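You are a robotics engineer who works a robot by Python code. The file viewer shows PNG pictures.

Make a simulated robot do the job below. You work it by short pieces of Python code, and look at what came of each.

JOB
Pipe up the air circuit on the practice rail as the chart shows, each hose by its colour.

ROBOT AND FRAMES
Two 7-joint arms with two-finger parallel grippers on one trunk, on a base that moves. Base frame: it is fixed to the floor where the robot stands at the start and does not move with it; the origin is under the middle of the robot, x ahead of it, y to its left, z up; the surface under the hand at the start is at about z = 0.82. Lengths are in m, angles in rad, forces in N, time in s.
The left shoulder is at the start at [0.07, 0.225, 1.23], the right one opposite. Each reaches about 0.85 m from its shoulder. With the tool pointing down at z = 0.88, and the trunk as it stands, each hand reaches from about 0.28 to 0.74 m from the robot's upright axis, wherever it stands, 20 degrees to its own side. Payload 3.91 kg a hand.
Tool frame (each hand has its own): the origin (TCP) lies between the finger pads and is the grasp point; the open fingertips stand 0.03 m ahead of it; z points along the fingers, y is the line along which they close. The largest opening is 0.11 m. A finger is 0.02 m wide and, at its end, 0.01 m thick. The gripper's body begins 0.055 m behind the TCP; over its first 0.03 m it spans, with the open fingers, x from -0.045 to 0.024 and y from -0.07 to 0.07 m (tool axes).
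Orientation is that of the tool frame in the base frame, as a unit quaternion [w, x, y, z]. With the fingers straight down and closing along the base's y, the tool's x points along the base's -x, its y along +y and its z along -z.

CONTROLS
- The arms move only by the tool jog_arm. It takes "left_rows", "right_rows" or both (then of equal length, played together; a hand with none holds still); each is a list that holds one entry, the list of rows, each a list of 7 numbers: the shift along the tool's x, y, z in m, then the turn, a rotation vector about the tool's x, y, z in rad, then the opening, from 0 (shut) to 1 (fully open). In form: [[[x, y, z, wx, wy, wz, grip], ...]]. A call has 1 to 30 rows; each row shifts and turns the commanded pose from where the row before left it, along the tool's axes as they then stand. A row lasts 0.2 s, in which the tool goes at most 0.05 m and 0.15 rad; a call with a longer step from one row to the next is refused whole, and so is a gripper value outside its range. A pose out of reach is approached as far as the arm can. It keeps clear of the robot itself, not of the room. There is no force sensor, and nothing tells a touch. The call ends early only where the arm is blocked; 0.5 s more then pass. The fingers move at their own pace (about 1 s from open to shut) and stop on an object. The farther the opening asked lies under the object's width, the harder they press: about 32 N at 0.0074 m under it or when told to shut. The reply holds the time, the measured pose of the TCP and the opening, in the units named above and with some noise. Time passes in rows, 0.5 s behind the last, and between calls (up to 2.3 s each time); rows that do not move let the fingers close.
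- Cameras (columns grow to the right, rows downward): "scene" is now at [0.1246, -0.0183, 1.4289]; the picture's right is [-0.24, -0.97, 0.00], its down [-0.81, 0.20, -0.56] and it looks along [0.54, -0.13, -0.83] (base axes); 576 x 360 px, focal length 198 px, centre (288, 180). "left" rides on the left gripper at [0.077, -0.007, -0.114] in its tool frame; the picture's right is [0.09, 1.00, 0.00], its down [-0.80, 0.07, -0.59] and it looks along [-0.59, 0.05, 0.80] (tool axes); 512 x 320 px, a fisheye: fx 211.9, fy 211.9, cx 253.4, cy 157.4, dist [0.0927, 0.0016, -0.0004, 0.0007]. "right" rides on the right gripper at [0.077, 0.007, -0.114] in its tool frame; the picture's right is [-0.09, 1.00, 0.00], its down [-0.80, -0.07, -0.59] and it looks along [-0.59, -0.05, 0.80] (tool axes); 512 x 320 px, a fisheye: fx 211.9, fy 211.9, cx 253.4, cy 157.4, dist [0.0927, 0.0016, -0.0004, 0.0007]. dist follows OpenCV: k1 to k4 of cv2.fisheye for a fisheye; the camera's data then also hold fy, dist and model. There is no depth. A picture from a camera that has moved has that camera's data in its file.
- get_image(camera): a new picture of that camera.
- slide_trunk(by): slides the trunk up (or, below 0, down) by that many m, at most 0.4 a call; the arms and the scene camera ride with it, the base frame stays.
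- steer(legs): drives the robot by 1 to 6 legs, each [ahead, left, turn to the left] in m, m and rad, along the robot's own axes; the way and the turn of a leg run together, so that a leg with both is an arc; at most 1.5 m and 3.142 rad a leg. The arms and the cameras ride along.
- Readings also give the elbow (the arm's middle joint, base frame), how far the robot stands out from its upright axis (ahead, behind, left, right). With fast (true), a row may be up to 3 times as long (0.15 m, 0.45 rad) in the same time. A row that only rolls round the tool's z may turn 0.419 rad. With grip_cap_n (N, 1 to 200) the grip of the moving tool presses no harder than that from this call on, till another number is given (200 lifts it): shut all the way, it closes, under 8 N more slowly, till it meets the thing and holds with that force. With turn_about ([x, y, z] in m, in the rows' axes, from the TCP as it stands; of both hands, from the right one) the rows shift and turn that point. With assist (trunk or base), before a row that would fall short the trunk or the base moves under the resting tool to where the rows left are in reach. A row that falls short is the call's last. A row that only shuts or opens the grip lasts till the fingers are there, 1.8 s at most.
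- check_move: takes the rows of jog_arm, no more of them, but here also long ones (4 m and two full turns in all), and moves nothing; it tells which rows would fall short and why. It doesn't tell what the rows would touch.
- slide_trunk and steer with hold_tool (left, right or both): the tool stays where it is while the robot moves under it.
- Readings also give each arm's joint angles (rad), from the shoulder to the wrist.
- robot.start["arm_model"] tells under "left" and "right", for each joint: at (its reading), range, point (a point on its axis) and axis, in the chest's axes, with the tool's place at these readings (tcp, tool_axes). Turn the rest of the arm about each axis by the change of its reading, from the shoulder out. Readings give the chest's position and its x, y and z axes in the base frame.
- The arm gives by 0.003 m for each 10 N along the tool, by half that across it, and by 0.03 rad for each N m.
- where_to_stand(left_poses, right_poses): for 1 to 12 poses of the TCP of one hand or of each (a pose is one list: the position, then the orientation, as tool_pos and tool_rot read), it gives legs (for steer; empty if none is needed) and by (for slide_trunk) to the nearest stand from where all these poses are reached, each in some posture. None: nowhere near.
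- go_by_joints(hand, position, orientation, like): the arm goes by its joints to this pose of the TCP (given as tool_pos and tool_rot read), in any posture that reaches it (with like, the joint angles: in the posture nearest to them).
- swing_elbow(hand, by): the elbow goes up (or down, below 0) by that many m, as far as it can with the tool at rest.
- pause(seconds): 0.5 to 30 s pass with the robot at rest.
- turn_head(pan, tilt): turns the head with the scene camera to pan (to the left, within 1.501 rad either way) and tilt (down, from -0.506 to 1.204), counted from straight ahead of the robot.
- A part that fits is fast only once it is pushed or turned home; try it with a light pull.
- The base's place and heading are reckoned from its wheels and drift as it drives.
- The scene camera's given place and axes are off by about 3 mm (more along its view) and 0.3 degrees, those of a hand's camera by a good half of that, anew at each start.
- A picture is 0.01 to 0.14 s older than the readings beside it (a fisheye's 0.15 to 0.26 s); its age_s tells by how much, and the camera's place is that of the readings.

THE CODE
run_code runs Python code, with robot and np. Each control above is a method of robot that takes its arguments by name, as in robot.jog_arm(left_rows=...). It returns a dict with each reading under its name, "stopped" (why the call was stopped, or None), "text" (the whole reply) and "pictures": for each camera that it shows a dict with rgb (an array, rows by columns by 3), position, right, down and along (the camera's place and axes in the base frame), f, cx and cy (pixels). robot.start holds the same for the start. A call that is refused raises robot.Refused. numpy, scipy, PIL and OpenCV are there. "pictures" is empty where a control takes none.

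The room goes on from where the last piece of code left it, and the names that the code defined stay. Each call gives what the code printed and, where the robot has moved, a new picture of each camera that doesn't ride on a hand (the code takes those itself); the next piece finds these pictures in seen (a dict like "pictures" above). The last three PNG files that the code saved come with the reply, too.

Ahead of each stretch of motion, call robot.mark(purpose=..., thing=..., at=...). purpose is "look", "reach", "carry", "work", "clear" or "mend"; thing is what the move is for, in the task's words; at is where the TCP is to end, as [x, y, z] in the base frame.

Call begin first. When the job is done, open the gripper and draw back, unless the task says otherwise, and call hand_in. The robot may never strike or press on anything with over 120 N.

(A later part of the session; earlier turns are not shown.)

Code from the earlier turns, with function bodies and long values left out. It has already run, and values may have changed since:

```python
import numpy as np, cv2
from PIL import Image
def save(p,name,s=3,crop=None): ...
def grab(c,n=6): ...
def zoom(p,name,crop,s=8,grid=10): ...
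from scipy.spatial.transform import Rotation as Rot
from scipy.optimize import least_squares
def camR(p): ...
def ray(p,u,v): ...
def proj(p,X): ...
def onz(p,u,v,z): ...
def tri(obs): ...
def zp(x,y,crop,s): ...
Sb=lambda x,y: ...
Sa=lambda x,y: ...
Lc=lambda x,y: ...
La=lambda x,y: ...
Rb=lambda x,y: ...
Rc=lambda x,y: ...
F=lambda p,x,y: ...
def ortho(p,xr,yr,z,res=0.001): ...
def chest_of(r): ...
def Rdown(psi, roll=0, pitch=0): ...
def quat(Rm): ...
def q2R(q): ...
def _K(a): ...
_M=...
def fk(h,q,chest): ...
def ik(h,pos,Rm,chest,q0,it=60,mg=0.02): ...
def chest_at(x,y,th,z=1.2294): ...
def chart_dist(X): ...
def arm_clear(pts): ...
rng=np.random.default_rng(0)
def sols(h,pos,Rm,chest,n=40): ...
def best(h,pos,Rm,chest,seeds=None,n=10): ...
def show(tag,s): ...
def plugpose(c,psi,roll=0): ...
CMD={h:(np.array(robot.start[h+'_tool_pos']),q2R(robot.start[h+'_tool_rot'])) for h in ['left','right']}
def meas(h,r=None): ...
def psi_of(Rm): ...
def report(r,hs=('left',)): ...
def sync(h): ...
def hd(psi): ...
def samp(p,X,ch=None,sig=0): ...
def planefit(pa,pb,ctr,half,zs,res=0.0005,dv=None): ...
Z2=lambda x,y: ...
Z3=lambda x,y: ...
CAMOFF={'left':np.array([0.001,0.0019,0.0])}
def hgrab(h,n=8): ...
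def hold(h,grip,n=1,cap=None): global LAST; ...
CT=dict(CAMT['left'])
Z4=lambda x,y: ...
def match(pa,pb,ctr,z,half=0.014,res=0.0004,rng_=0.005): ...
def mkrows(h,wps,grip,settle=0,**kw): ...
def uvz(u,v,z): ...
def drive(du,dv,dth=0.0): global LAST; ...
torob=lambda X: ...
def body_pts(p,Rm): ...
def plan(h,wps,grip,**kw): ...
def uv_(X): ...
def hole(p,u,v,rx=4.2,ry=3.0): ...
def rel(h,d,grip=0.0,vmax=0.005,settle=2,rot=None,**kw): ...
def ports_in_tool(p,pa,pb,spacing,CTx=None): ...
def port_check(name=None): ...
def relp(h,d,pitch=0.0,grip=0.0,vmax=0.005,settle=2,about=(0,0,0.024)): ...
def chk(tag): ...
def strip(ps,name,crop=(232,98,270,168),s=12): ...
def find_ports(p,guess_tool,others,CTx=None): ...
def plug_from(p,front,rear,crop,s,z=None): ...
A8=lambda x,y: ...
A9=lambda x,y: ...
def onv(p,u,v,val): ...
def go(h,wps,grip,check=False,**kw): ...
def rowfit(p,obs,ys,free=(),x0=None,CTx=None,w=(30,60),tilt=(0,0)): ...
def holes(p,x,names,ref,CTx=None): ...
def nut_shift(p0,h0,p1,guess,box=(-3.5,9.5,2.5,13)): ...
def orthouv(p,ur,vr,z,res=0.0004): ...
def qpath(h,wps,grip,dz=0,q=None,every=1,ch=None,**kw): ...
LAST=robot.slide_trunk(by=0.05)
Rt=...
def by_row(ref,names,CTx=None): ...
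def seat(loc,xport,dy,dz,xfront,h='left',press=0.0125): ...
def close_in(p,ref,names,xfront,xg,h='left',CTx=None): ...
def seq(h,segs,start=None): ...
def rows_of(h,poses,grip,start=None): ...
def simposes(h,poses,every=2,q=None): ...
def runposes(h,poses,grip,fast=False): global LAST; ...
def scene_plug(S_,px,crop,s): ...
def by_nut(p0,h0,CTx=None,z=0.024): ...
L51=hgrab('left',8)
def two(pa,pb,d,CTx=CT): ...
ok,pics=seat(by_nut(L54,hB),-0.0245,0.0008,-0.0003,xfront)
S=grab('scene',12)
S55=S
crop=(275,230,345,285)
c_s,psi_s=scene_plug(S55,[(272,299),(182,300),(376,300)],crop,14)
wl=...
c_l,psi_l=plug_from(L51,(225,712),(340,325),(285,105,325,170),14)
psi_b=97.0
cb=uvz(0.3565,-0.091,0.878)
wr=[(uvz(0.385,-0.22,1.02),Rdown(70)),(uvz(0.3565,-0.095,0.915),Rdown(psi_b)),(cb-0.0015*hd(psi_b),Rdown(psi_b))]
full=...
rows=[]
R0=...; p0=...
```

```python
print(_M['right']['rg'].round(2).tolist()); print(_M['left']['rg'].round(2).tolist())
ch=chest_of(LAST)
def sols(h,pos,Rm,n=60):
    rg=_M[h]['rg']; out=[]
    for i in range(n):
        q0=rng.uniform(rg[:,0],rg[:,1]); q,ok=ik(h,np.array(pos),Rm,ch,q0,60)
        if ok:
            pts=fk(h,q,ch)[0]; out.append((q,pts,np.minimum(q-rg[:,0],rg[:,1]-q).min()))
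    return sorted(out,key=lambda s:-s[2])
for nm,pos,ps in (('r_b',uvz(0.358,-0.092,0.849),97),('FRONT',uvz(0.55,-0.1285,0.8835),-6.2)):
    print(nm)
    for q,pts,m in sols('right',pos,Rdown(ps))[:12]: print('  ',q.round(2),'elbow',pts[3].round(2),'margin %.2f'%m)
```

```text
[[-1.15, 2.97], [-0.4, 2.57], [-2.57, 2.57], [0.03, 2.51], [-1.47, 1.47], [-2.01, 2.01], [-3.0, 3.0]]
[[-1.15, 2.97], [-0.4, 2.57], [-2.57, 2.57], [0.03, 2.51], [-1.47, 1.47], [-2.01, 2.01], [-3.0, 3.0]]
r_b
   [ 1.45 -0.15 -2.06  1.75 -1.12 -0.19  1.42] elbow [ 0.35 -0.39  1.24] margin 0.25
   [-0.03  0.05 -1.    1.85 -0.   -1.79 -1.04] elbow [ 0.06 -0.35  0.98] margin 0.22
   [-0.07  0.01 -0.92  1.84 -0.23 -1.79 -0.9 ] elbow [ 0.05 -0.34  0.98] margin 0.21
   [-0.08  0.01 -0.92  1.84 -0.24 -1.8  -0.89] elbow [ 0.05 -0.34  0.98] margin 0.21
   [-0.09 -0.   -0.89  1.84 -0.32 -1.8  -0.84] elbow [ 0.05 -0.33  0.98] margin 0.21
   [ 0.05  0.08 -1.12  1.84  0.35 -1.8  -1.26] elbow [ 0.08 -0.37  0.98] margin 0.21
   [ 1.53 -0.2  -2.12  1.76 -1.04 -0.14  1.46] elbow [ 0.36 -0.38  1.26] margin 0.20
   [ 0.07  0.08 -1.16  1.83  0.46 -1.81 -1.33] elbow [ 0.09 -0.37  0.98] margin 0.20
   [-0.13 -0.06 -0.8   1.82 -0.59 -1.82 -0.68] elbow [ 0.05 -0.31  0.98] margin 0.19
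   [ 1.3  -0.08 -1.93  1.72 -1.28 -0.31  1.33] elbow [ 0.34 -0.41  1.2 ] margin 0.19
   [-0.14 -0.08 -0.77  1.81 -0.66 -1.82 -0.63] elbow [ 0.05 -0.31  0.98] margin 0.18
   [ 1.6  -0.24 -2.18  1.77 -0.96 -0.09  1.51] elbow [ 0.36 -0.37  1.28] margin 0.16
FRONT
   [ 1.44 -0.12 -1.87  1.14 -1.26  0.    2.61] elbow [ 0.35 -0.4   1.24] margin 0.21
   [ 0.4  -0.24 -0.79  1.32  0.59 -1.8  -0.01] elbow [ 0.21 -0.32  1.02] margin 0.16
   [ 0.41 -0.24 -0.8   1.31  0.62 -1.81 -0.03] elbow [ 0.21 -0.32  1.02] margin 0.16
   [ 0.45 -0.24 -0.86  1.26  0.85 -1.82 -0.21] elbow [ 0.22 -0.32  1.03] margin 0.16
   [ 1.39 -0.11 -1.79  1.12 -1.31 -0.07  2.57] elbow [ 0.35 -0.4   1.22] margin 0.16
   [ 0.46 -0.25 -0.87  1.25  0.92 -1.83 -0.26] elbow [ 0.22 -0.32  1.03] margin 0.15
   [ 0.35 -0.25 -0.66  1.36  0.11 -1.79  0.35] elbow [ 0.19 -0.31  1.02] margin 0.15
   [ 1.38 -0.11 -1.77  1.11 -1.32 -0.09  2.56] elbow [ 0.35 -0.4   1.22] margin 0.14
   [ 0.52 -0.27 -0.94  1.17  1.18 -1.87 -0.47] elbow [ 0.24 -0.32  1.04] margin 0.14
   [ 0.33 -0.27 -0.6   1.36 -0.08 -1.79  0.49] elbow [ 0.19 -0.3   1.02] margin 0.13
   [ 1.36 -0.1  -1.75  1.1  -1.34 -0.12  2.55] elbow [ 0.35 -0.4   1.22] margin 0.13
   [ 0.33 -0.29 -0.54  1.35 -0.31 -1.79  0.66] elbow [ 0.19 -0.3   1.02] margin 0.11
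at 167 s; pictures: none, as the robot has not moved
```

```python
for nm,pos,ps in (('r_b',uvz(0.358,-0.092,0.849),97),('FRONT',uvz(0.55,-0.1285,0.8835),-6.2),('FRONTpre',uvz(0.523,-0.1285,0.8835),-6.2)):
    print(nm)
    ss=[s for s in sols('left',pos,Rdown(ps),120) if s[0][0]>0.9]
    for q,pts,m in sorted(ss,key=lambda s:s[1][3][2])[::max(1,len(ss)//8)]: print('  ',q.round(2),'elbow',pts[3].round(2),'margin %.2f'%m)
q0=np.array(LAST['right_joint angles'])
for tgt,ps in ((uvz(0.365,-0.12,0.96),90),(uvz(0.358,-0.10,0.93),97)):
    q1,ok=ik('right',tgt,Rdown(ps),ch,[1.5,-0.15,-2.1,1.9,-1.2,-0.19,1.42]); print(q1.round(2),ok)
    for t in np.linspace(0,1,9):
        pts,T,_=fk('right',q0+(q1-q0)*t,ch); print('   ',uv_(pts[7]).round(3),T[:,2].round(2),'elbow',uv_(pts[3]).round(2))
```

```text
r_b
   [ 1.04  0.54 -1.7   2.08 -1.45 -0.59 -1.13] elbow [0.47 0.12 1.14] margin 0.02
   [ 1.05  0.53 -1.7   2.08 -1.44 -0.59 -1.13] elbow [0.48 0.12 1.14] margin 0.02
   [ 1.05  0.53 -1.71  2.08 -1.43 -0.58 -1.13] elbow [0.48 0.12 1.14] margin 0.03
   [ 1.08  0.53 -1.74  2.09 -1.41 -0.57 -1.12] elbow [0.48 0.12 1.15] margin 0.05
   [ 1.24  0.49 -1.91  2.1  -1.28 -0.5  -1.08] elbow [0.5  0.1  1.19] margin 0.18
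   [ 1.44  0.39 -2.12  2.13 -1.1  -0.4  -1.  ] elbow [0.51 0.07 1.23] margin 0.36
   [ 1.52  0.35 -2.2   2.13 -1.03 -0.37 -0.97] elbow [0.51 0.06 1.25] margin 0.37
   [ 1.63  0.26 -2.31  2.15 -0.91 -0.32 -0.91] elbow [0.51 0.03 1.28] margin 0.26
   [ 1.76  0.11 -2.45  2.16 -0.73 -0.26 -0.83] elbow [ 0.5  -0.01  1.32] margin 0.12
   [ 1.78  0.09 -2.46  2.16 -0.71 -0.25 -0.82] elbow [ 0.5  -0.01  1.33] margin 0.10
FRONT
   [ 1.22  0.45 -1.53  1.53 -1.45 -0.31  2.86] elbow [0.5  0.09 1.18] margin 0.02
   [ 1.22  0.45 -1.53  1.53 -1.44 -0.31  2.86] elbow [0.5  0.09 1.19] margin 0.02
   [ 1.26  0.45 -1.58  1.54 -1.42 -0.28  2.88] elbow [0.5  0.09 1.19] margin 0.05
   [ 1.28  0.45 -1.61  1.54 -1.4  -0.26  2.88] elbow [0.5  0.09 1.2 ] margin 0.07
   [ 1.4   0.44 -1.78  1.57 -1.29 -0.16  2.94] elbow [0.51 0.08 1.23] margin 0.07
   [ 1.48  0.42 -1.89  1.59 -1.22 -0.09  2.98] elbow [0.51 0.07 1.25] margin 0.02
   [ 1.9   0.13 -2.51  1.68 -0.66  0.23 -2.97] elbow [0.49 0.   1.36] margin 0.03
   [ 1.9   0.13 -2.51  1.69 -0.65  0.24 -2.96] elbow [ 0.49 -0.    1.36] margin 0.04
   [ 1.91  0.12 -2.52  1.69 -0.64  0.24 -2.96] elbow [ 0.49 -0.    1.36] margin 0.04
FRONTpre
   [ 1.22  0.47 -1.56  1.63 -1.44 -0.32  2.95] elbow [0.5  0.09 1.18] margin 0.02
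   [ 1.22  0.47 -1.56  1.63 -1.44 -0.32  2.95] elbow [0.5  0.09 1.19] margin 0.03
   [ 1.24  0.47 -1.59  1.64 -1.42 -0.3   2.96] elbow [0.5  0.09 1.19] margin 0.04
   [ 1.26  0.47 -1.6   1.64 -1.41 -0.29  2.96] elbow [0.5  0.09 1.19] margin 0.04
   [ 1.3   0.46 -1.67  1.65 -1.37 -0.25  2.98] elbow [0.5  0.09 1.21] margin 0.02
   [ 1.31  0.46 -1.67  1.65 -1.37 -0.25  2.98] elbow [0.5  0.09 1.21] margin 0.02
   [ 1.85  0.21 -2.4   1.76 -0.78  0.14 -2.98] elbow [0.5  0.02 1.35] margin 0.02
   [ 1.85  0.21 -2.4   1.76 -0.78  0.14 -2.98] elbow [0.5  0.02 1.35] margin 0.02
   [ 1.85  0.2  -2.4   1.76 -0.77  0.14 -2.98] elbow [0.5  0.02 1.35] margin 0.02
   [ 1.93  0.11 -2.52  1.77 -0.63  0.19 -2.9 ] elbow [ 0.49 -0.    1.37] margin 0.05
[ 1.66  0.01 -1.83  2.   -1.29 -0.02  1.63] True
    [ 0.422 -0.534  1.235] [-0. -0. -1.] elbow [ 0.12 -0.54  1.5 ]
    [ 0.386 -0.594  1.195] [ 0.14  0.14 -0.98] elbow [ 0.06 -0.59  1.44]
    [ 0.378 -0.588  1.123] [ 0.24  0.32 -0.92] elbow [ 0.04 -0.63  1.36]
    [ 0.404 -0.519  1.059] [ 0.26  0.5  -0.82] elbow [ 0.06 -0.64  1.27]
    [ 0.438 -0.405  1.026] [ 0.19  0.64 -0.75] elbow [ 0.12 -0.63  1.2 ]
    [ 0.449 -0.278  1.02 ] [ 0.04  0.68 -0.73] elbow [ 0.21 -0.6   1.18]
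    [ 0.425 -0.172  1.018] [-0.1   0.58 -0.81] elbow [ 0.3  -0.55  1.19]
    [ 0.385 -0.115  0.997] [-0.13  0.34 -0.93] elbow [ 0.37 -0.48  1.24]
    [ 0.365 -0.12   0.96 ] [ 0.  0. -1.] elbow [ 0.4  -0.39  1.3 ]
[ 1.61 -0.08 -1.9   1.92 -1.25 -0.07  1.52] True
    [ 0.422 -0.534  1.235] [-0. -0. -1.] elbow [ 0.12 -0.54  1.5 ]
    [ 0.387 -0.597  1.19 ] [ 0.14  0.15 -0.98] elbow [ 0.06 -0.59  1.44]
    [ 0.38  -0.591  1.112] [ 0.24  0.33 -0.91] elbow [ 0.04 -0.63  1.35]
    [ 0.407 -0.517  1.041] [ 0.26  0.52 -0.82] elbow [ 0.06 -0.64  1.26]
    [ 0.441 -0.396  1.004] [ 0.17  0.66 -0.73] elbow [ 0.13 -0.63  1.19]
    [ 0.45  -0.261  0.997] [ 0.02  0.69 -0.72] elbow [ 0.22 -0.59  1.16]
    [ 0.421 -0.15   0.993] [-0.13  0.58 -0.8 ] elbow [ 0.31 -0.53  1.18]
    [ 0.377 -0.092  0.97 ] [-0.15  0.33 -0.93] elbow [ 0.37 -0.46  1.23]
    [ 0.358 -0.1    0.93 ] [ 0. -0. -1.] elbow [ 0.4  -0.37  1.29]
at 167 s; pictures: none, as the robot has not moved
```

```python
wl=[(CMD['left'][0]+[0,0,0.036],CMD['left'][1]),(uvz(0.572,0.33,0.965),Rt(-6.2,-7)),(uvz(0.60,0.29,1.01),Rt(-6.2,-14))]
rows,poses=mkrows('left',wl,0.027,vmax=0.035)
for i,r_ in enumerate(rows):
    if i>=2: r_[6]=min(1.0,0.027/0.11+(i-1)*0.2)
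print(len(rows),robot.check_move(left_rows=[rows])['text'])
print(min(chart_dist(body_pts(p_,R_)).min() for p_,R_ in poses),[round(p_[2],3) for p_,R_ in poses])
robot.mark(purpose='clear',thing='red hose plug in valve B',at=[float(x) for x in wl[-1][0]])
hold('left',0.027)
p=hgrab('left',8); strip([pics[-1],p],'a.png')
if LAST['left_finger_gap']>0.02:
    LAST=robot.jog_arm(left_rows=[rows]); CMD['left']=poses[-1]; report(LAST)
    p=hgrab('left',8); L56=p; save(p,'b.png')
```

```text
6 every row is in reach
0.04345729933845041 [np.float64(0.897), np.float64(0.927), np.float64(0.953), np.float64(0.976), np.float64(0.999), np.float64(1.01)]
t 167.8 stopped None base [0.0731, -0.1208, -0.341] chest z 1.2796
left pos [0.5861 0.2955 0.8827] uv [0.547  0.3628] psi -6.3 z [-0.002 -0.004 -1.   ] gap 0.0269 q [1.709, 1.583, -2.154, 1.522, -1.126, 0.023, 1.751] elbow [0.3287, 0.3481, 1.2705] chart clr 0.121
t 169.6 stopped None base [0.073, -0.1207, -0.341] chest z 1.2797
left pos [0.6292 0.2181 1.0136] uv [0.5989 0.2911] psi -6.0 z [ 0.241 -0.027 -0.97 ] gap 0.11 q [1.854, 1.667, -1.854, 1.826, -1.347, -0.119, 1.955] elbow [0.3096, 0.3558, 1.2718] chart clr 0.173
at 170 s; pictures: scene, a.png, b.png
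```

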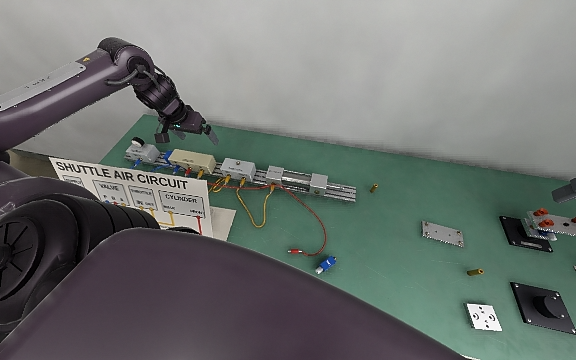

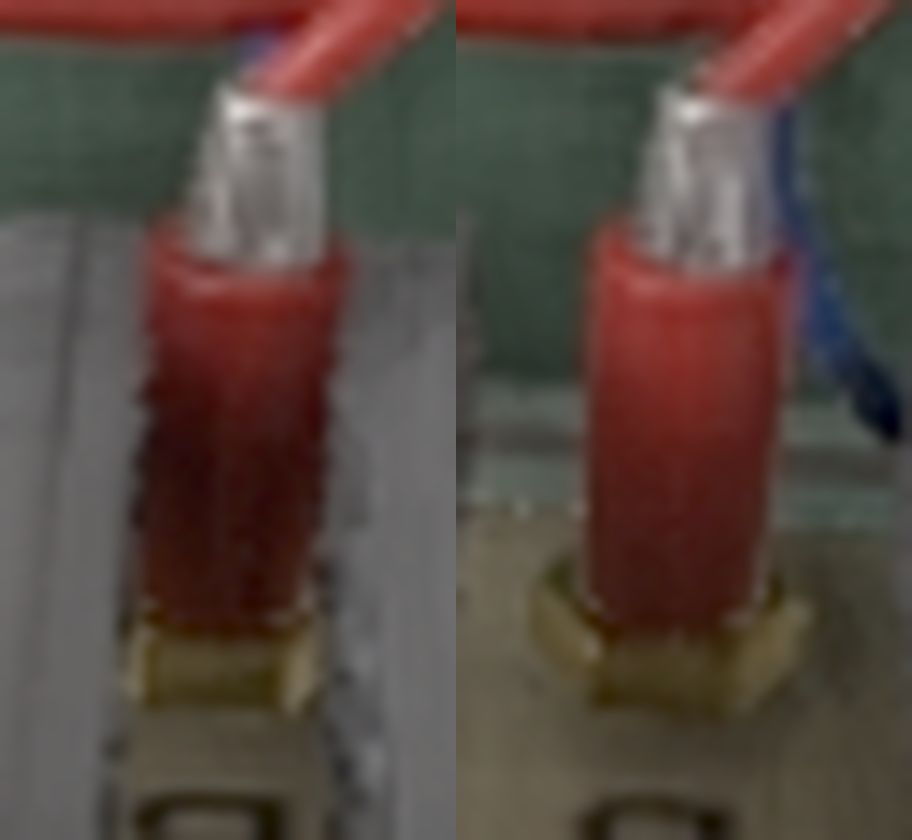

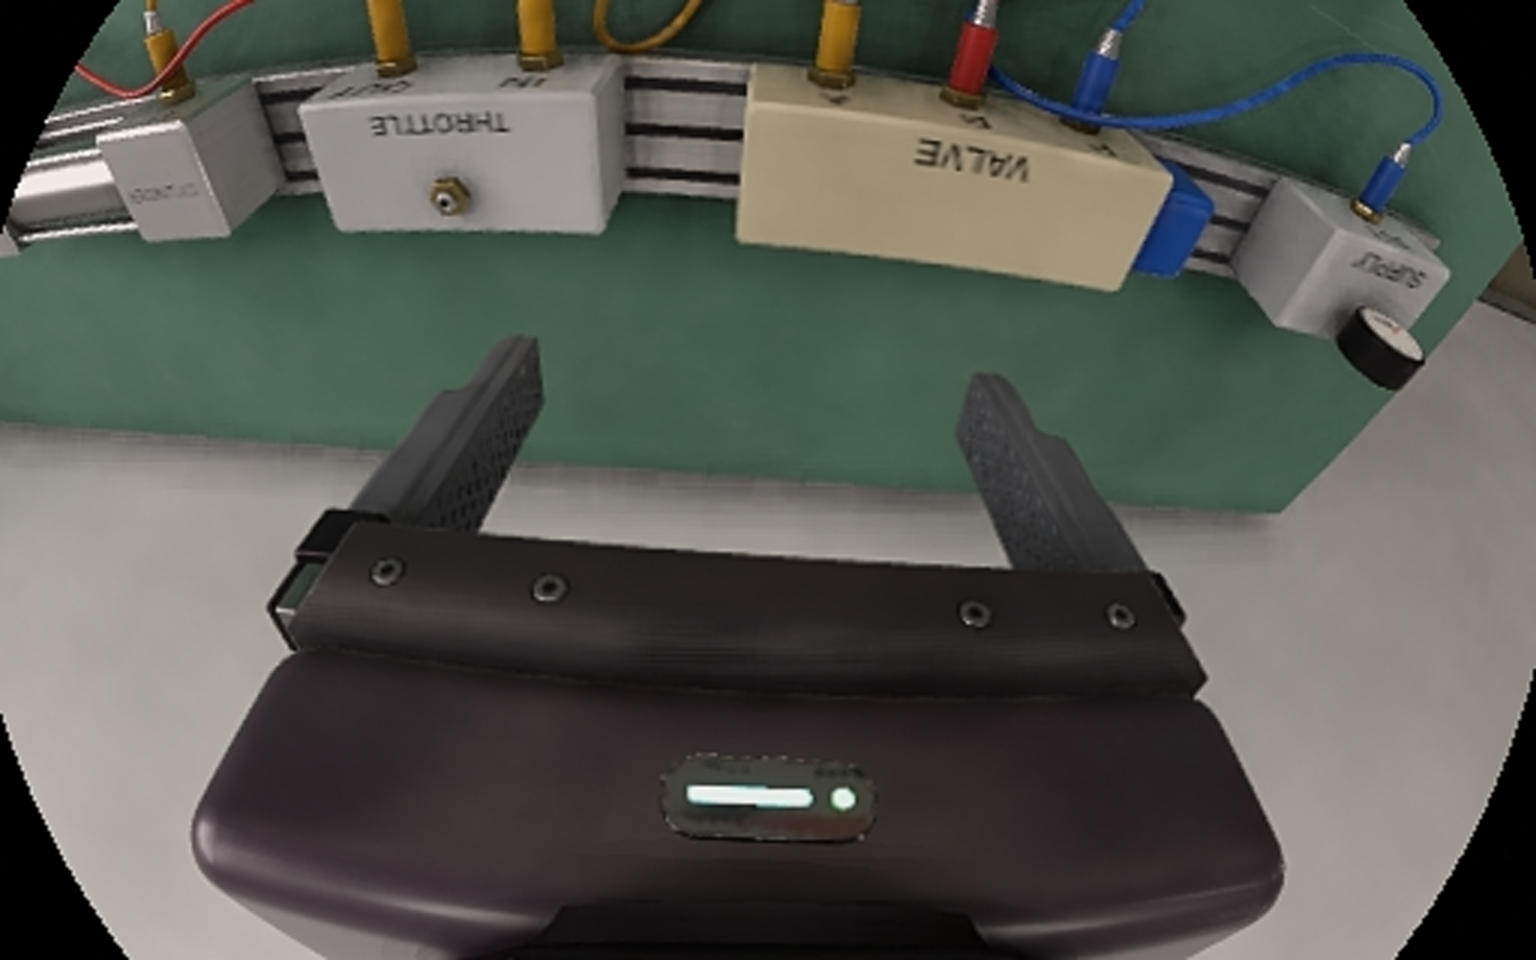

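```python
pr=grab('right',16); R57=pr; save(pr,'a.png')
pl=L56
def side(ps,name,crop,s):
    ims=[cv2.resize(np.clip(255*(p['rgb'][crop[1]:crop[3],crop[0]:crop[2]]/255.)**0.7,0,255).astype(np.uint8),None,fx=s,fy=s,interpolation=cv2.INTER_LANCZOS4) for p in ps]
    Image.fromarray(np.concatenate(ims,0)).save(name)
side([pl,pr],'b.png',(140,100,370,170),6)
tp,tR=meas('right'); print(tR.T@(pr['position']-tp),[tR.T@pr[k] for k in ('right','down','along')])
```

```text
[ 0.0748  0.0062 -0.1153] [array([-0.0864,  0.9963,  0.0025]), array([-0.8025, -0.0681, -0.5929]), array([-0.5904, -0.0533,  0.8054])]
at 170 s; pictures: a.png, b.png
```

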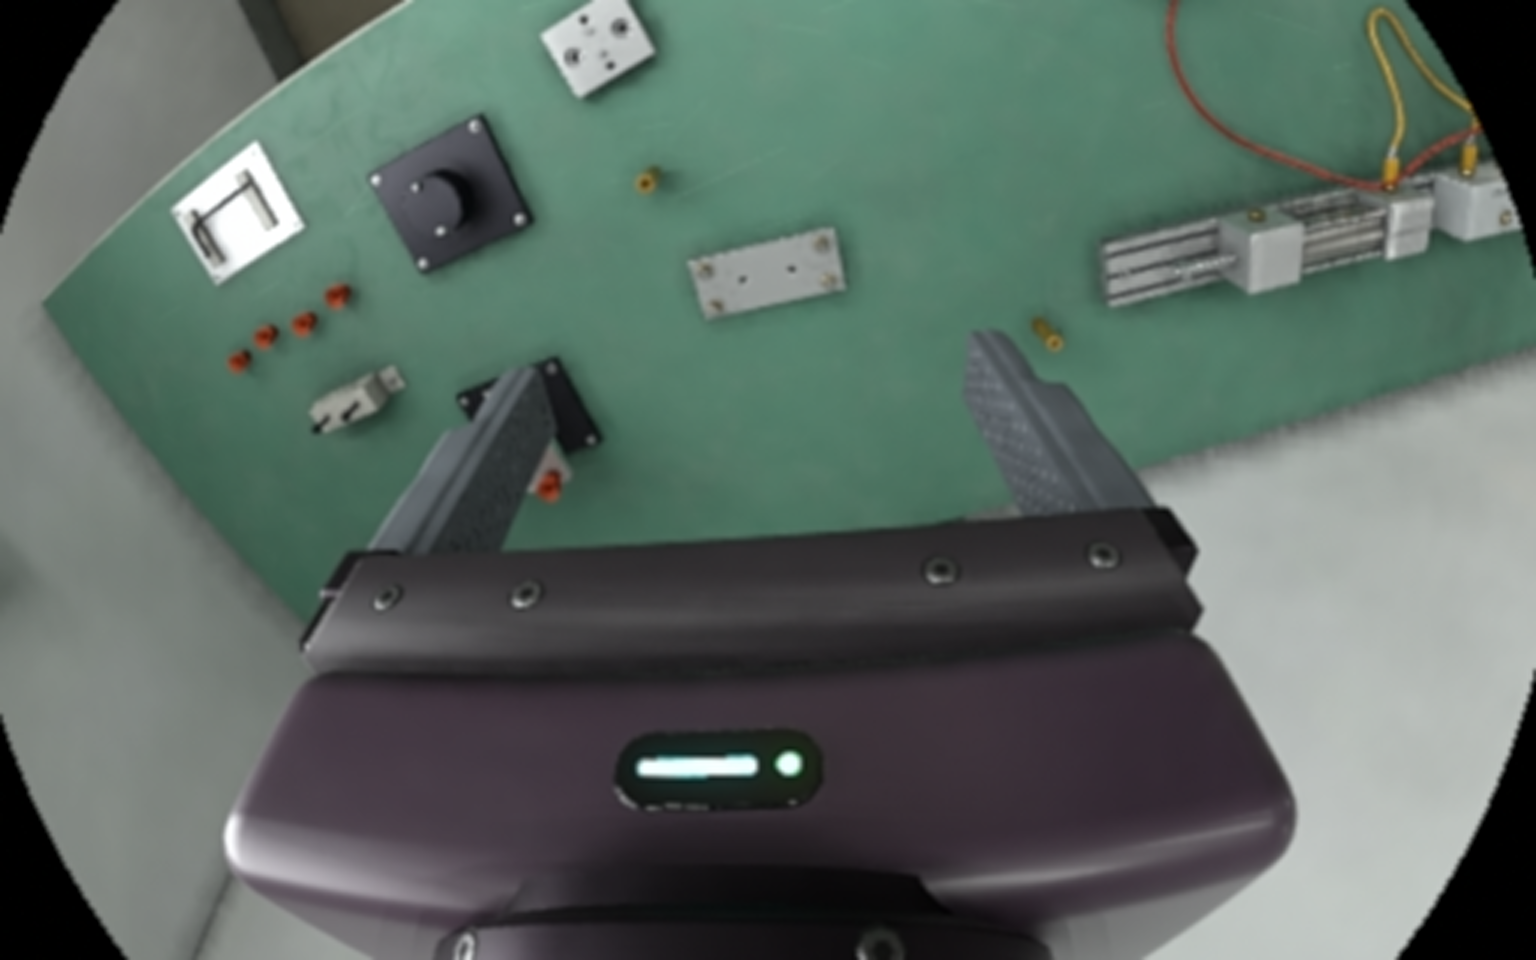

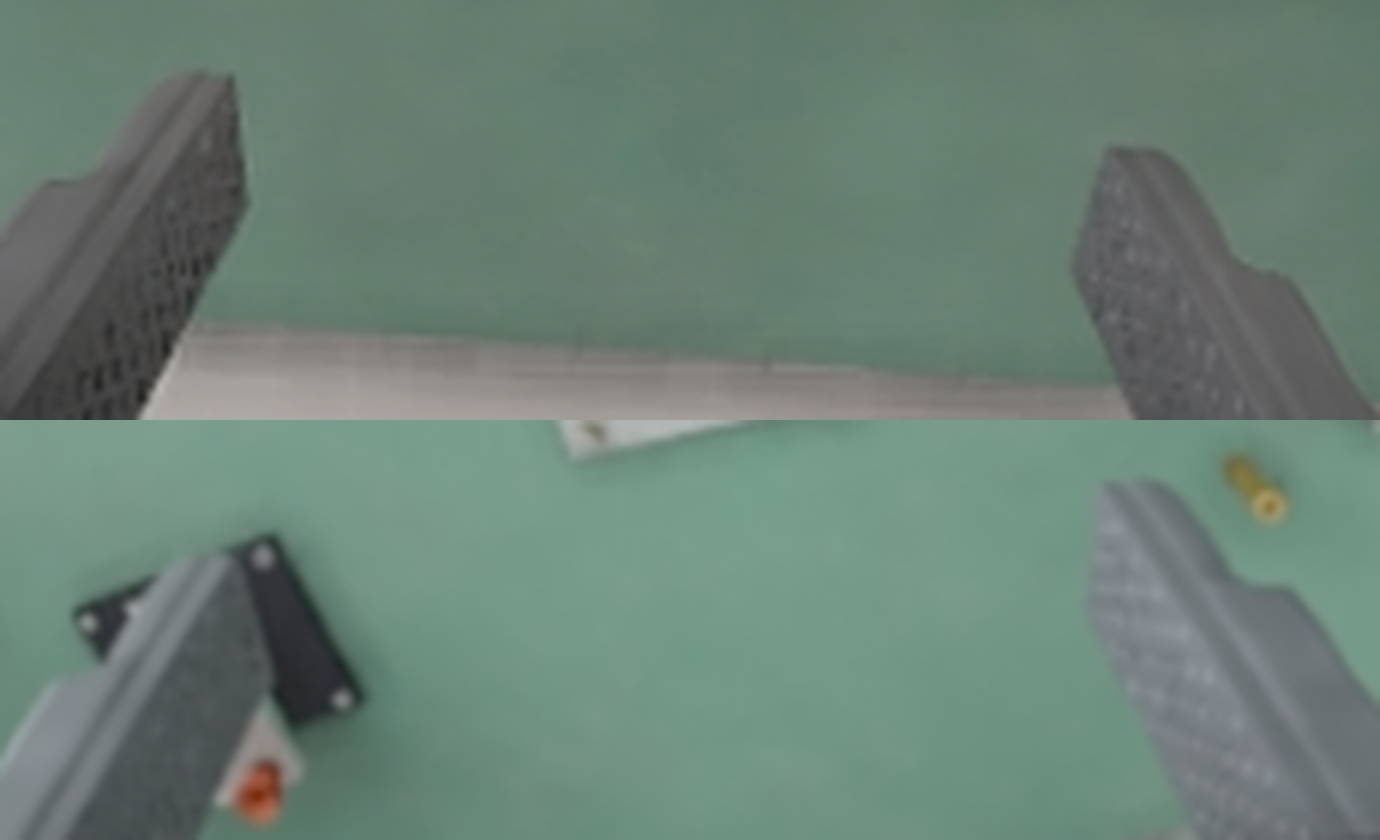

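```python
cr=(140,100,370,170)
Lp=[zp(*x,cr,6) for x in [(232,75),(247,207),(1108,148),(1073,265)]]
Rp=[zp(*x,cr,6) for x in [(233,136),(274,260),(1103,64),(1088,185)]]
P3=[onz(CT,*x,0.03) for x in Lp]; print(np.array(P3))
CTR0=dict(CT); CTR0.update(position=np.array([0.077,0.007,-0.114]),right=np.array([-0.0872,0.9962,0]),down=np.array([-0.801,-0.0701,-0.5946]),along=np.array([-0.5923,-0.0518,0.804]))
print(np.array([onz(CTR0,*x,0.03) for x in Rp]))
def mk(x):
    c=dict(CTR0); c['position']=CTR0['position']+x[:3]; Rr=Rot.from_rotvec(x[3:6]).as_matrix()
    for k in ('right','down','along'): c[k]=Rr@CTR0[k]
    return c
f=lambda x:np.r_[np.concatenate([proj(mk(x),X)-u for X,u in zip(P3,Rp)])/0.3,x[:3]/0.0018,x[3:]/0.003]
r=least_squares(f,np.zeros(6)); print(r.x,r.fun.round(1)); CTR=mk(r.x); CAMOFF['right']=r.x[:3]
print(np.array([onz(CTR,*x,0.03) for x in Rp]))
```

```text
[[ 0.0095 -0.0563  0.03  ]
 [-0.0099 -0.0562  0.03  ]
 [ 0.0089  0.0564  0.03  ]
 [-0.0094  0.0563  0.03  ]]
[[ 0.01   -0.0575  0.03  ]
 [-0.0093 -0.057   0.03  ]
 [ 0.0103  0.0538  0.03  ]
 [-0.0072  0.0533  0.03  ]]
[ 0.0001  0.0017 -0.0022 -0.0041 -0.0009  0.0053] [ 0.4 -0.6 -0.8 -1.  -0.9 -0.   1.3  1.7  0.1  1.  -1.2 -1.4 -0.3  1.8]
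[[ 0.0094 -0.0564  0.03  ]
 [-0.0102 -0.0561  0.03  ]
 [ 0.0088  0.0566  0.03  ]
 [-0.0089  0.056   0.03  ]]
at 170 s; pictures: none, as the robot has not moved
```

```python
ch=chest_of(LAST)
tgt=uvz(0.359,-0.10,0.94); Rg=Rdown(97)
q1,ok=ik('right',tgt,Rg,ch,[1.64,-0.12,-1.98,1.93,-1.18,-0.05,1.52]); print(q1.round(2),ok)
rest=[(uvz(0.358,-0.093,0.878),Rg),(uvz(0.358,-0.092,0.8488),Rg),(uvz(0.358,-0.092,0.885),Rg),(uvz(0.44,-0.115,0.915),Rdown(40)),(uvz(0.515,-0.1285,0.895),Rdown(-6.2)),(uvz(0.565,-0.1285,0.8835),Rdown(-6.2))]
qe=qpath('right',rest,0.03,q=q1,start=(tgt,Rg),every=2)
x,y,z,w=Rot.from_matrix(Rg).as_quat()
rg=_M['right']['rg']
if ok and np.minimum(qe-rg[:,0],rg[:,1]-qe).min()>0.08:
    robot.mark(purpose='reach',thing='red hose plug for cylinder FRONT',at=[float(v) for v in uvz(0.358,-0.092,0.849)])
    LAST=robot.go_by_joints(hand='right',position=[float(v) for v in tgt],orientation=[float(w),float(x),float(y),float(z)],like=[float(v) for v in q1])
    report(LAST,('right','left')); CMD['right']=(tgt,Rg); print((meas('right')[0]-tgt)*1000)
    p=hgrab('right',10); R58=p; save(p,'a.png')
```

```text
[ 1.69 -0.09 -1.91  1.95 -1.2  -0.02  1.55] True
    [ 0.359 -0.098  0.921] 97 [ 1.65 -0.11 -1.95  1.91 -1.17 -0.05  1.53] True 0.240 0.178
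    [ 0.358 -0.092  0.854] 97 [ 1.52 -0.18 -2.1   1.77 -1.07 -0.15  1.46] True 0.231 0.182
    [ 0.37  -0.095  0.889] 88 [ 1.58 -0.13 -2.01  1.82 -1.14 -0.1   1.61] True 0.235 0.187
    [ 0.391 -0.101  0.897] 74 [ 1.57 -0.09 -1.97  1.78 -1.18 -0.08  1.79] True 0.242 0.181
    [ 0.412 -0.107  0.905] 60 [ 1.56 -0.06 -1.93  1.74 -1.21 -0.07  1.97] True 0.248 0.173
    [ 0.432 -0.113  0.912] 45 [ 1.55 -0.03 -1.9   1.69 -1.25 -0.06  2.15] True 0.255 0.169
    [ 0.455 -0.118  0.911] 31 [ 1.53 -0.02 -1.87  1.61 -1.27 -0.05  2.32] True 0.263 0.178
    [ 0.478 -0.122  0.905] 17 [ 1.5  -0.02 -1.86  1.52 -1.28 -0.06  2.48] True 0.272 0.201
    [ 0.501 -0.126  0.899] 2 [ 1.47 -0.03 -1.84  1.41 -1.29 -0.06  2.64] True 0.282 0.210
    [ 0.546 -0.128  0.888] -6 [ 1.44 -0.1  -1.85  1.17 -1.27 -0.01  2.63] True 0.302 0.234
    [ 0.565 -0.128  0.884] -6 [ 1.44 -0.15 -1.87  1.06 -1.26  0.02  2.56] True 0.311 0.245
t 175.6 stopped None base [0.073, -0.1207, -0.341] chest z 1.281
right pos [ 0.3448 -0.1419  0.9402] uv [ 0.3592 -0.1001] psi 96.9 z [-0.003  0.005 -1.   ] gap 0.1101 q [1.71, -0.101, -1.929, 1.963, -1.169, -0.01, 1.571] elbow [0.355, -0.412, 1.3153] chart clr 0.243
left pos [0.6293 0.2182 1.0132] uv [0.599  0.2912] psi -6.0 z [ 0.241 -0.029 -0.97 ] gap 0.11 q [1.874, 1.669, -1.876, 1.829, -1.346, -0.124, 1.958] elbow [0.3089, 0.3552, 1.2736] chart clr 0.173
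[ 0.1658 -0.0964  0.2   ]
at 176 s; pictures: scene, a.png
```

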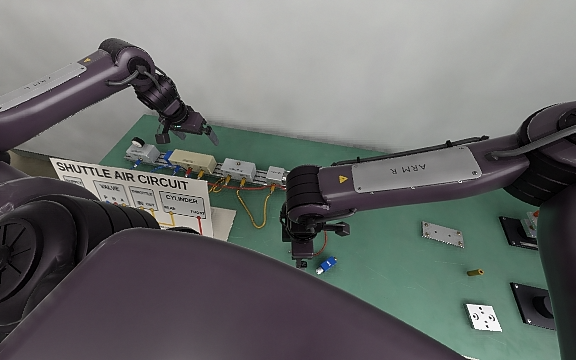

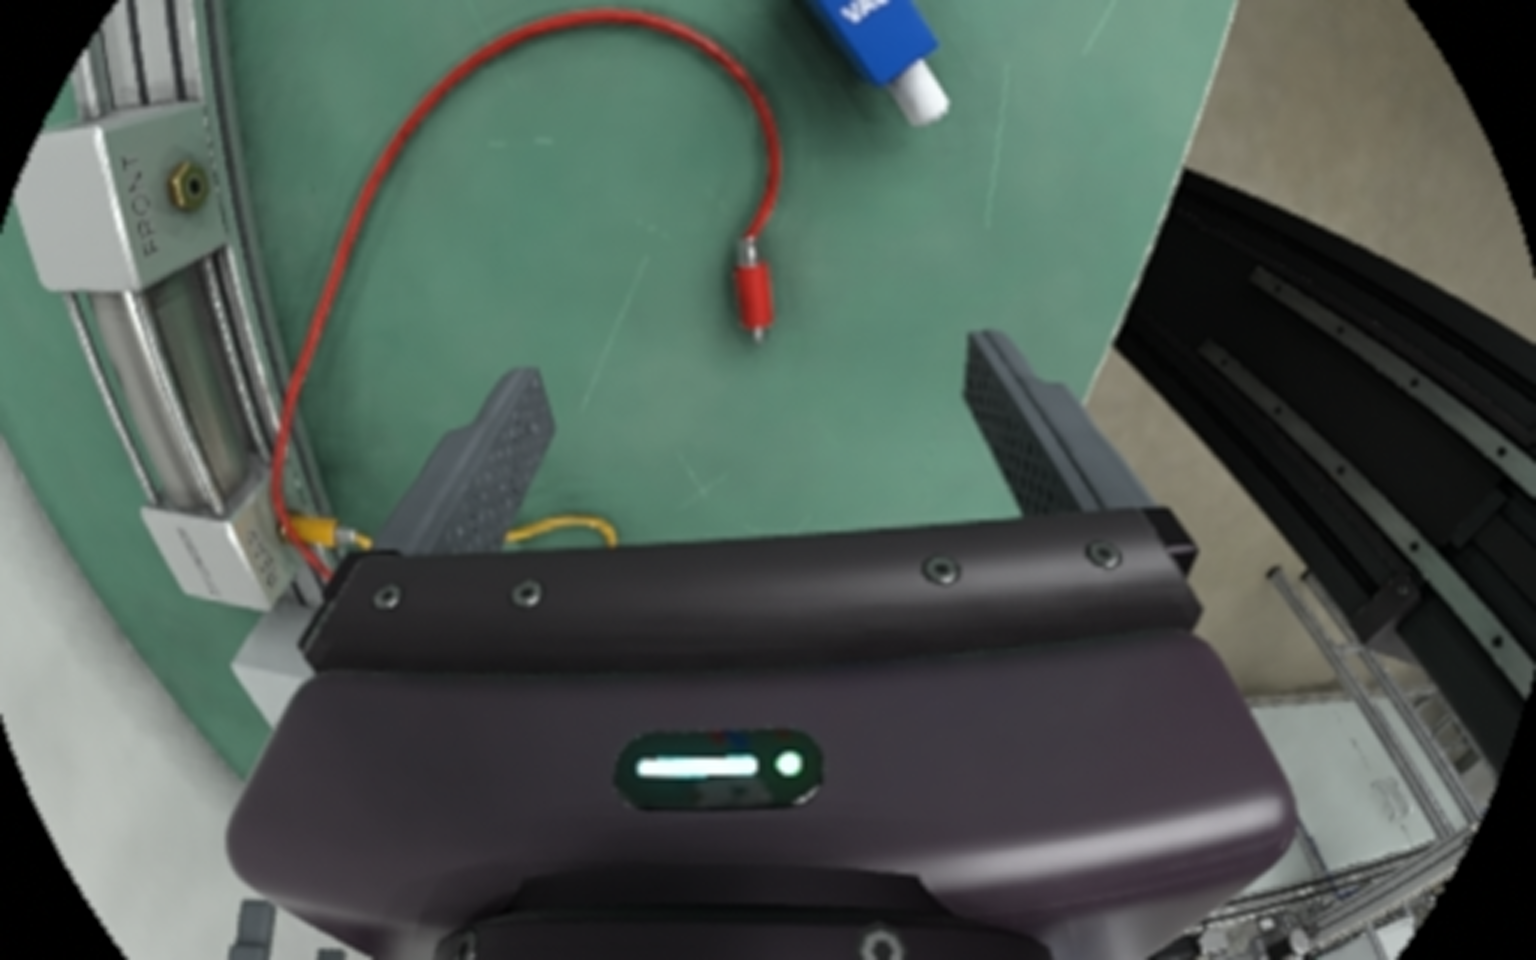

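```python
def fixR(p):
    p=dict(p); tp,tR=p['tp'],p['tR']; p['position']=tp+tR@CTR['position']
    for k in ('right','down','along'): p[k]=tR@CTR[k]
    return p
R58=fixR(R58); cr=(235,70,270,120); zoom(R58,'a.png',cr,20,5)
zoom(R58,'b.png',(45,45,85,85),20,5)
```

```text
at 176 s; pictures: a.png, b.png
```

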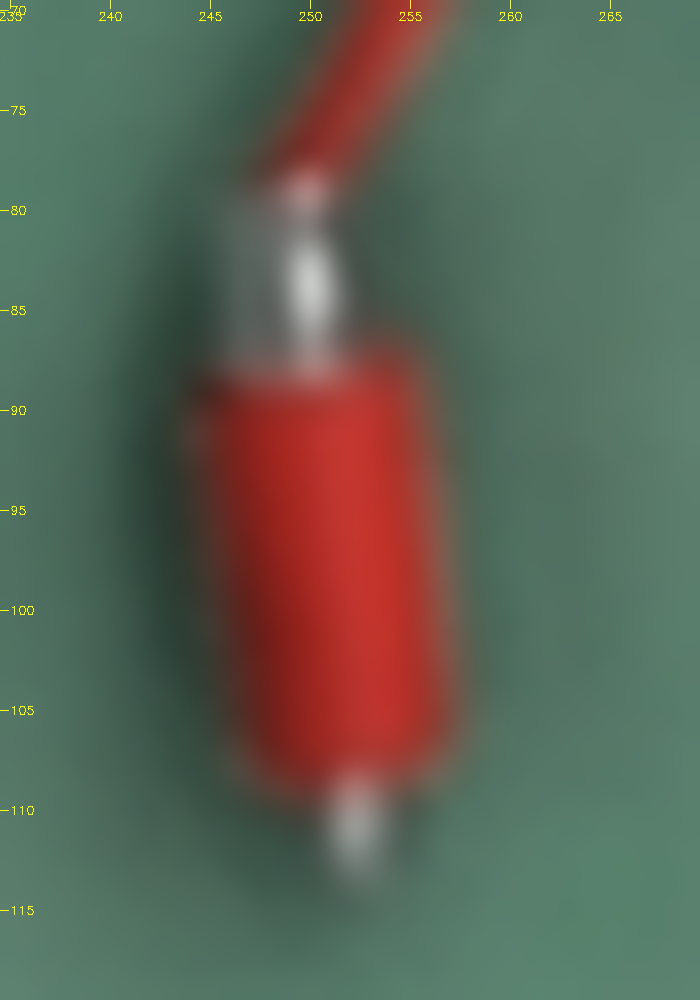

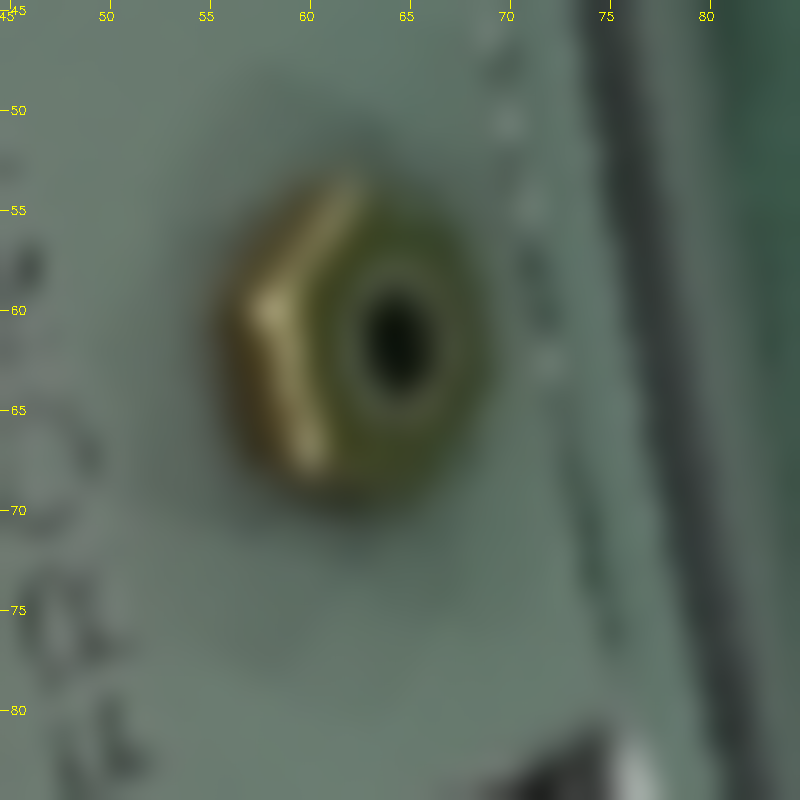

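```python
c,psi_b=plug_from(R58,(352,797),(305,388),cr,20); print(uv_(c),psi_b)
hF58=hole(R58,64.4,61.7,2.6,3.6); print(hF58,uv_(onz(R58,*hF58,0.860)))
psi_b=float(np.clip(psi_b,94,101))
hp=np.r_[c[:2],0.878]-0.0015*hd(psi_b)
plan('right',[(hp,Rdown(psi_b))],0.03,vmax=0.02,settle=2)
go('right',[(hp,Rdown(psi_b))],0.03,vmax=0.02,settle=2)
R59=fixR(hgrab('right',12)); save(R59,'a.png'); cr=(222,85,282,150); zoom(R59,'b.png',cr,15,5)
```

```text
front [ 0.3548 -0.0795  0.832 ] len 0.0245 psi 97.4 in tool [-0.0082 -0.001   0.1082]
[ 0.3578 -0.0914  0.826 ] 97.39410406197595
(np.float64(64.41495812941712), np.float64(61.69181695604991)) [ 0.5615 -0.129   0.86  ]
7 rows: every row is in reach
  min arm-axis clr 0.233, hand clr 0.178 end q [ 1.59 -0.17 -2.07  1.83 -1.08 -0.1   1.5 ] elbow [ 0.36 -0.38  1.28]
t 177.1 stopped None base [0.073, -0.1207, -0.341] chest z 1.2815
right pos [ 0.3435 -0.1353  0.8773] uv [ 0.3571 -0.0937] psi 97.4 z [-0.005 -0.003 -1.   ] gap 0.0301 q [1.595, -0.182, -2.07, 1.836, -1.077, -0.105, 1.51] elbow [0.3615, -0.3861, 1.2804] chart clr 0.231
   err mm [-1.1 -0.7 -0.7] deg [-0.18  0.31 -0.01]
at 177 s; pictures: scene, a.png, b.png
```

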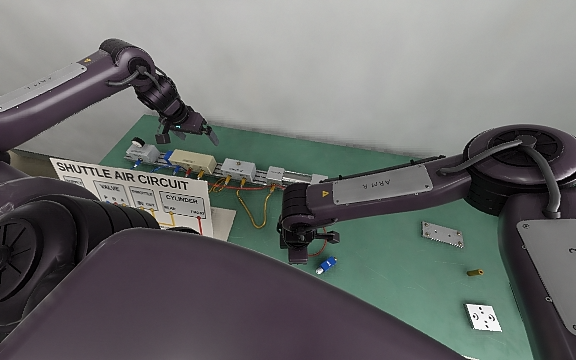

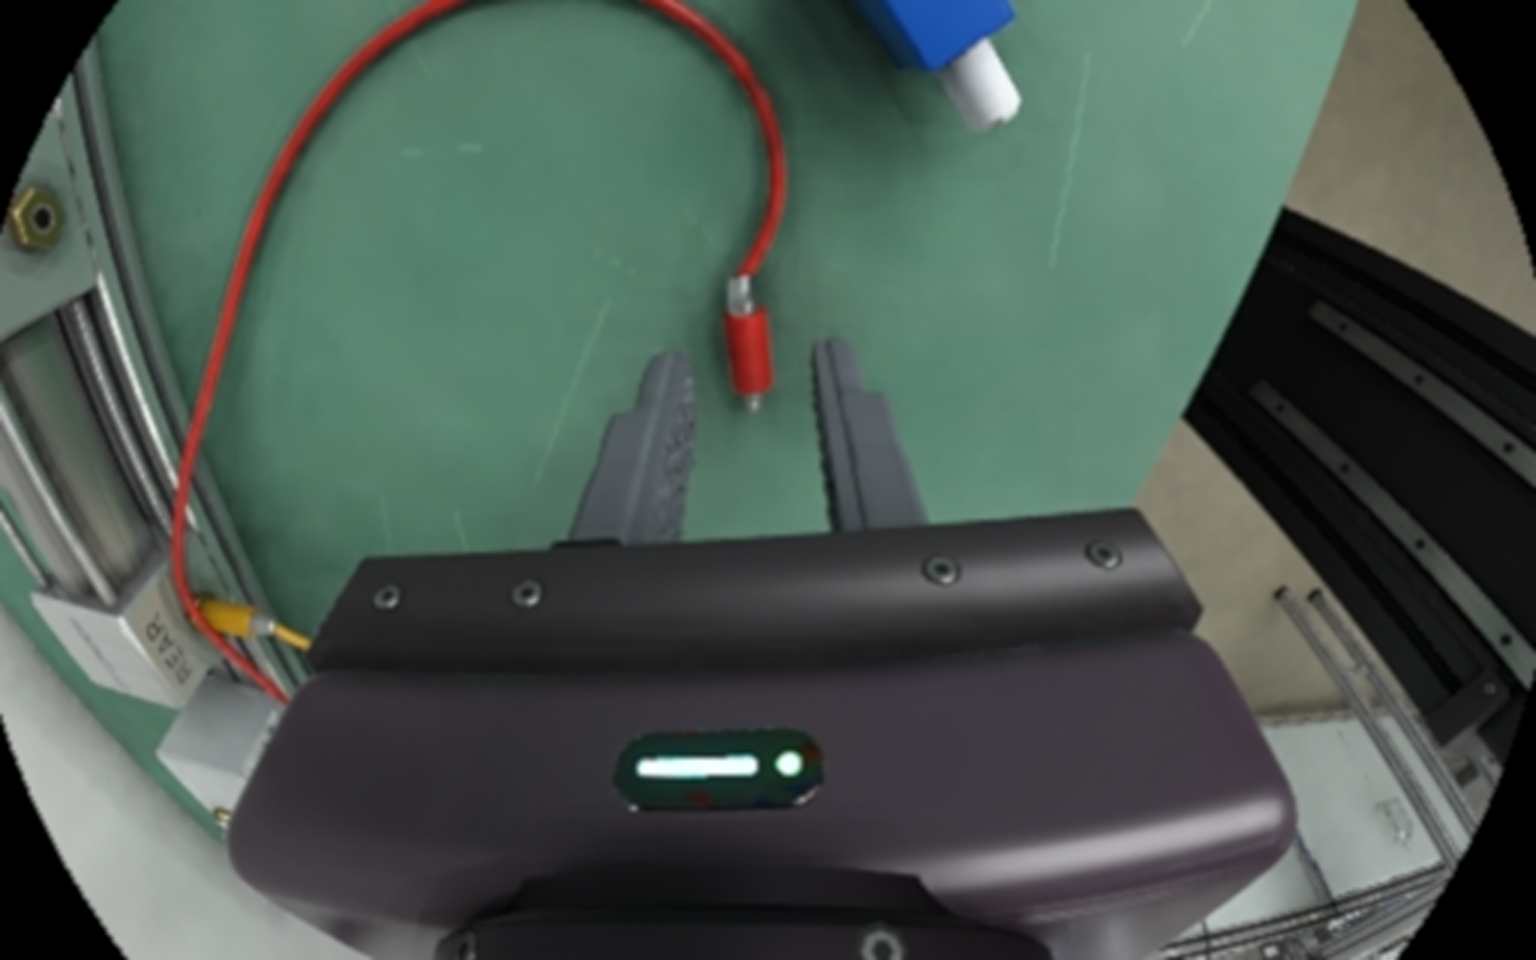

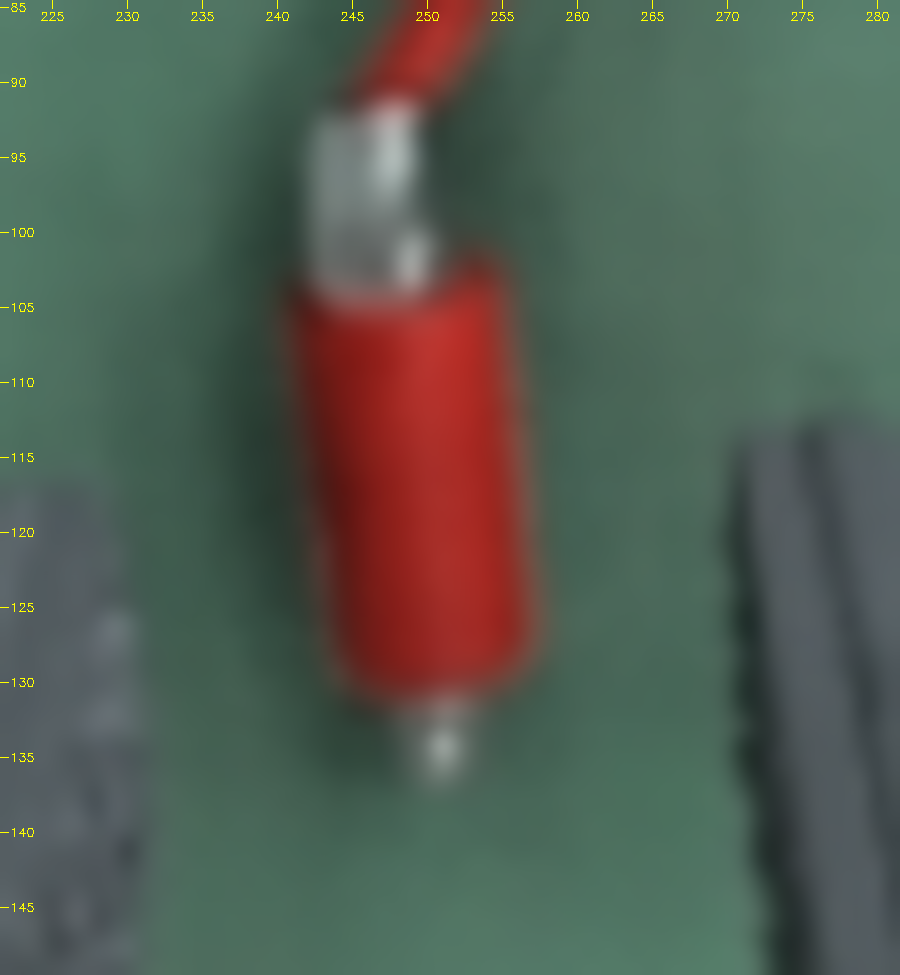

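```python
c,ps_=plug_from(R59,(440,705),(392,312),cr,15); print(uv_(c),ps_)
hF59=hole(R59,14.3,72.3,3.2,4.2); print(hF59); X,e=tri([(R58,*hF58),(R59,*hF59)]); print(uv_(X),e)
ps_=float(np.clip(ps_,95.5,99.5))
off=CMD['right'][0]-R59['tp']
gp=np.r_[c[:2],0.8490]-0.0012*hd(ps_)+np.r_[off[:2]*0.7,0]
go('right',[(gp,Rdown(ps_))],0.03,vmax=0.012,settle=1)
hold('right',0.0)
R60=fixR(hgrab('right',12)); strip([R60],'a.png',crop=(232,98,272,168))
```

```text
front [ 0.3547 -0.0802  0.832 ] len 0.0246 psi 97.8 in tool [-0.0015 -0.0014  0.0453]
[ 0.3578 -0.0921  0.826 ] 97.77373246356773
(np.float64(13.725344634146614), np.float64(72.4119953807716))
[ 0.5635 -0.1291  0.858 ] [[-0.1, -0.5], [0.1, 0.4]]
t 178.3 stopped None base [0.073, -0.1208, -0.341] chest z 1.2791
right pos [ 0.3442 -0.1344  0.8503] uv [ 0.3577 -0.0927] psi 97.5 z [-0.003 -0.003 -1.   ] gap 0.0298 q [1.513, -0.185, -2.1, 1.775, -1.073, -0.157, 1.459] elbow [0.361, -0.3869, 1.252] chart clr 0.231
   err mm [-1.2  0.1  1.3] deg [-0.17  0.15 -0.23]
t 179.3 stopped None base [0.073, -0.1207, -0.341] chest z 1.2789
right pos [ 0.3444 -0.1341  0.8503] uv [ 0.3579 -0.0924] psi 98.0 z [-0.003 -0.003 -1.   ] gap 0.0105 q [1.515, -0.185, -2.1, 1.777, -1.072, -0.157, 1.452] elbow [0.361, -0.3869, 1.252] chart clr 0.231
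at 179 s; pictures: scene, a.png
```

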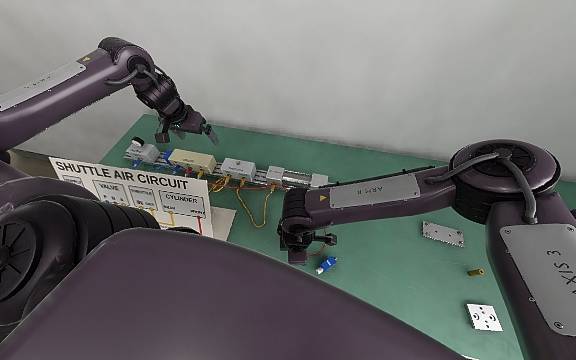

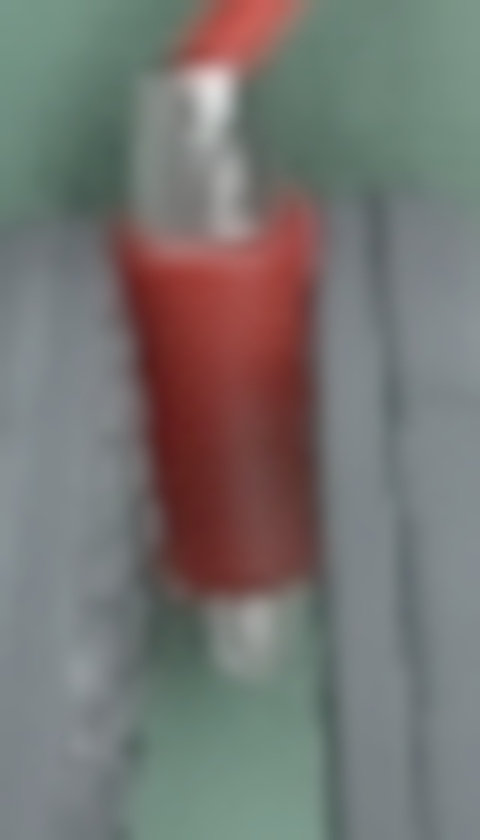

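```python
tp=CMD['right'][0]
pre=uvz(0.5245,-0.129,0.8845)
wr=[(tp+[0,0,0.035],Rdown(94)),(uvz(0.44,-0.112,0.918),Rdown(45)),(uvz(0.503,-0.128,0.897),Rdown(-1)),(pre,Rdown(-6.2))]
plan('right',wr,0.0,wmax=0.14,vmax=0.03,settle=2)
robot.mark(purpose='carry',thing='red hose plug to cylinder FRONT',at=[float(x) for x in pre])
go('right',wr,0.0,wmax=0.14,vmax=0.03,settle=2)
R61=fixR(hgrab('right',14)); save(R61,'a.png'); zoom(R61,'b.png',(230,132,276,180),20,5)
```

```text
17 rows: every row is in reach
  min arm-axis clr 0.232, hand clr 0.169 end q [ 1.43 -0.06 -1.84  1.28 -1.28 -0.06  2.69] elbow [ 0.35 -0.42  1.23]
t 182.9 stopped None base [0.073, -0.1207, -0.341] chest z 1.2813
right pos [ 0.506  -0.1889  0.8851] uv [ 0.5248 -0.1277] psi -6.0 z [ 0.002 -0.    -1.   ] gap 0.0105 q [1.443, -0.061, -1.859, 1.311, -1.264, -0.058, 2.714] elbow [0.3536, -0.4192, 1.2373] chart clr 0.290
   err mm [0.5 1.3 0.6] deg [-0.01 -0.11  0.24]
at 183 s; pictures: scene, a.png, b.png
```

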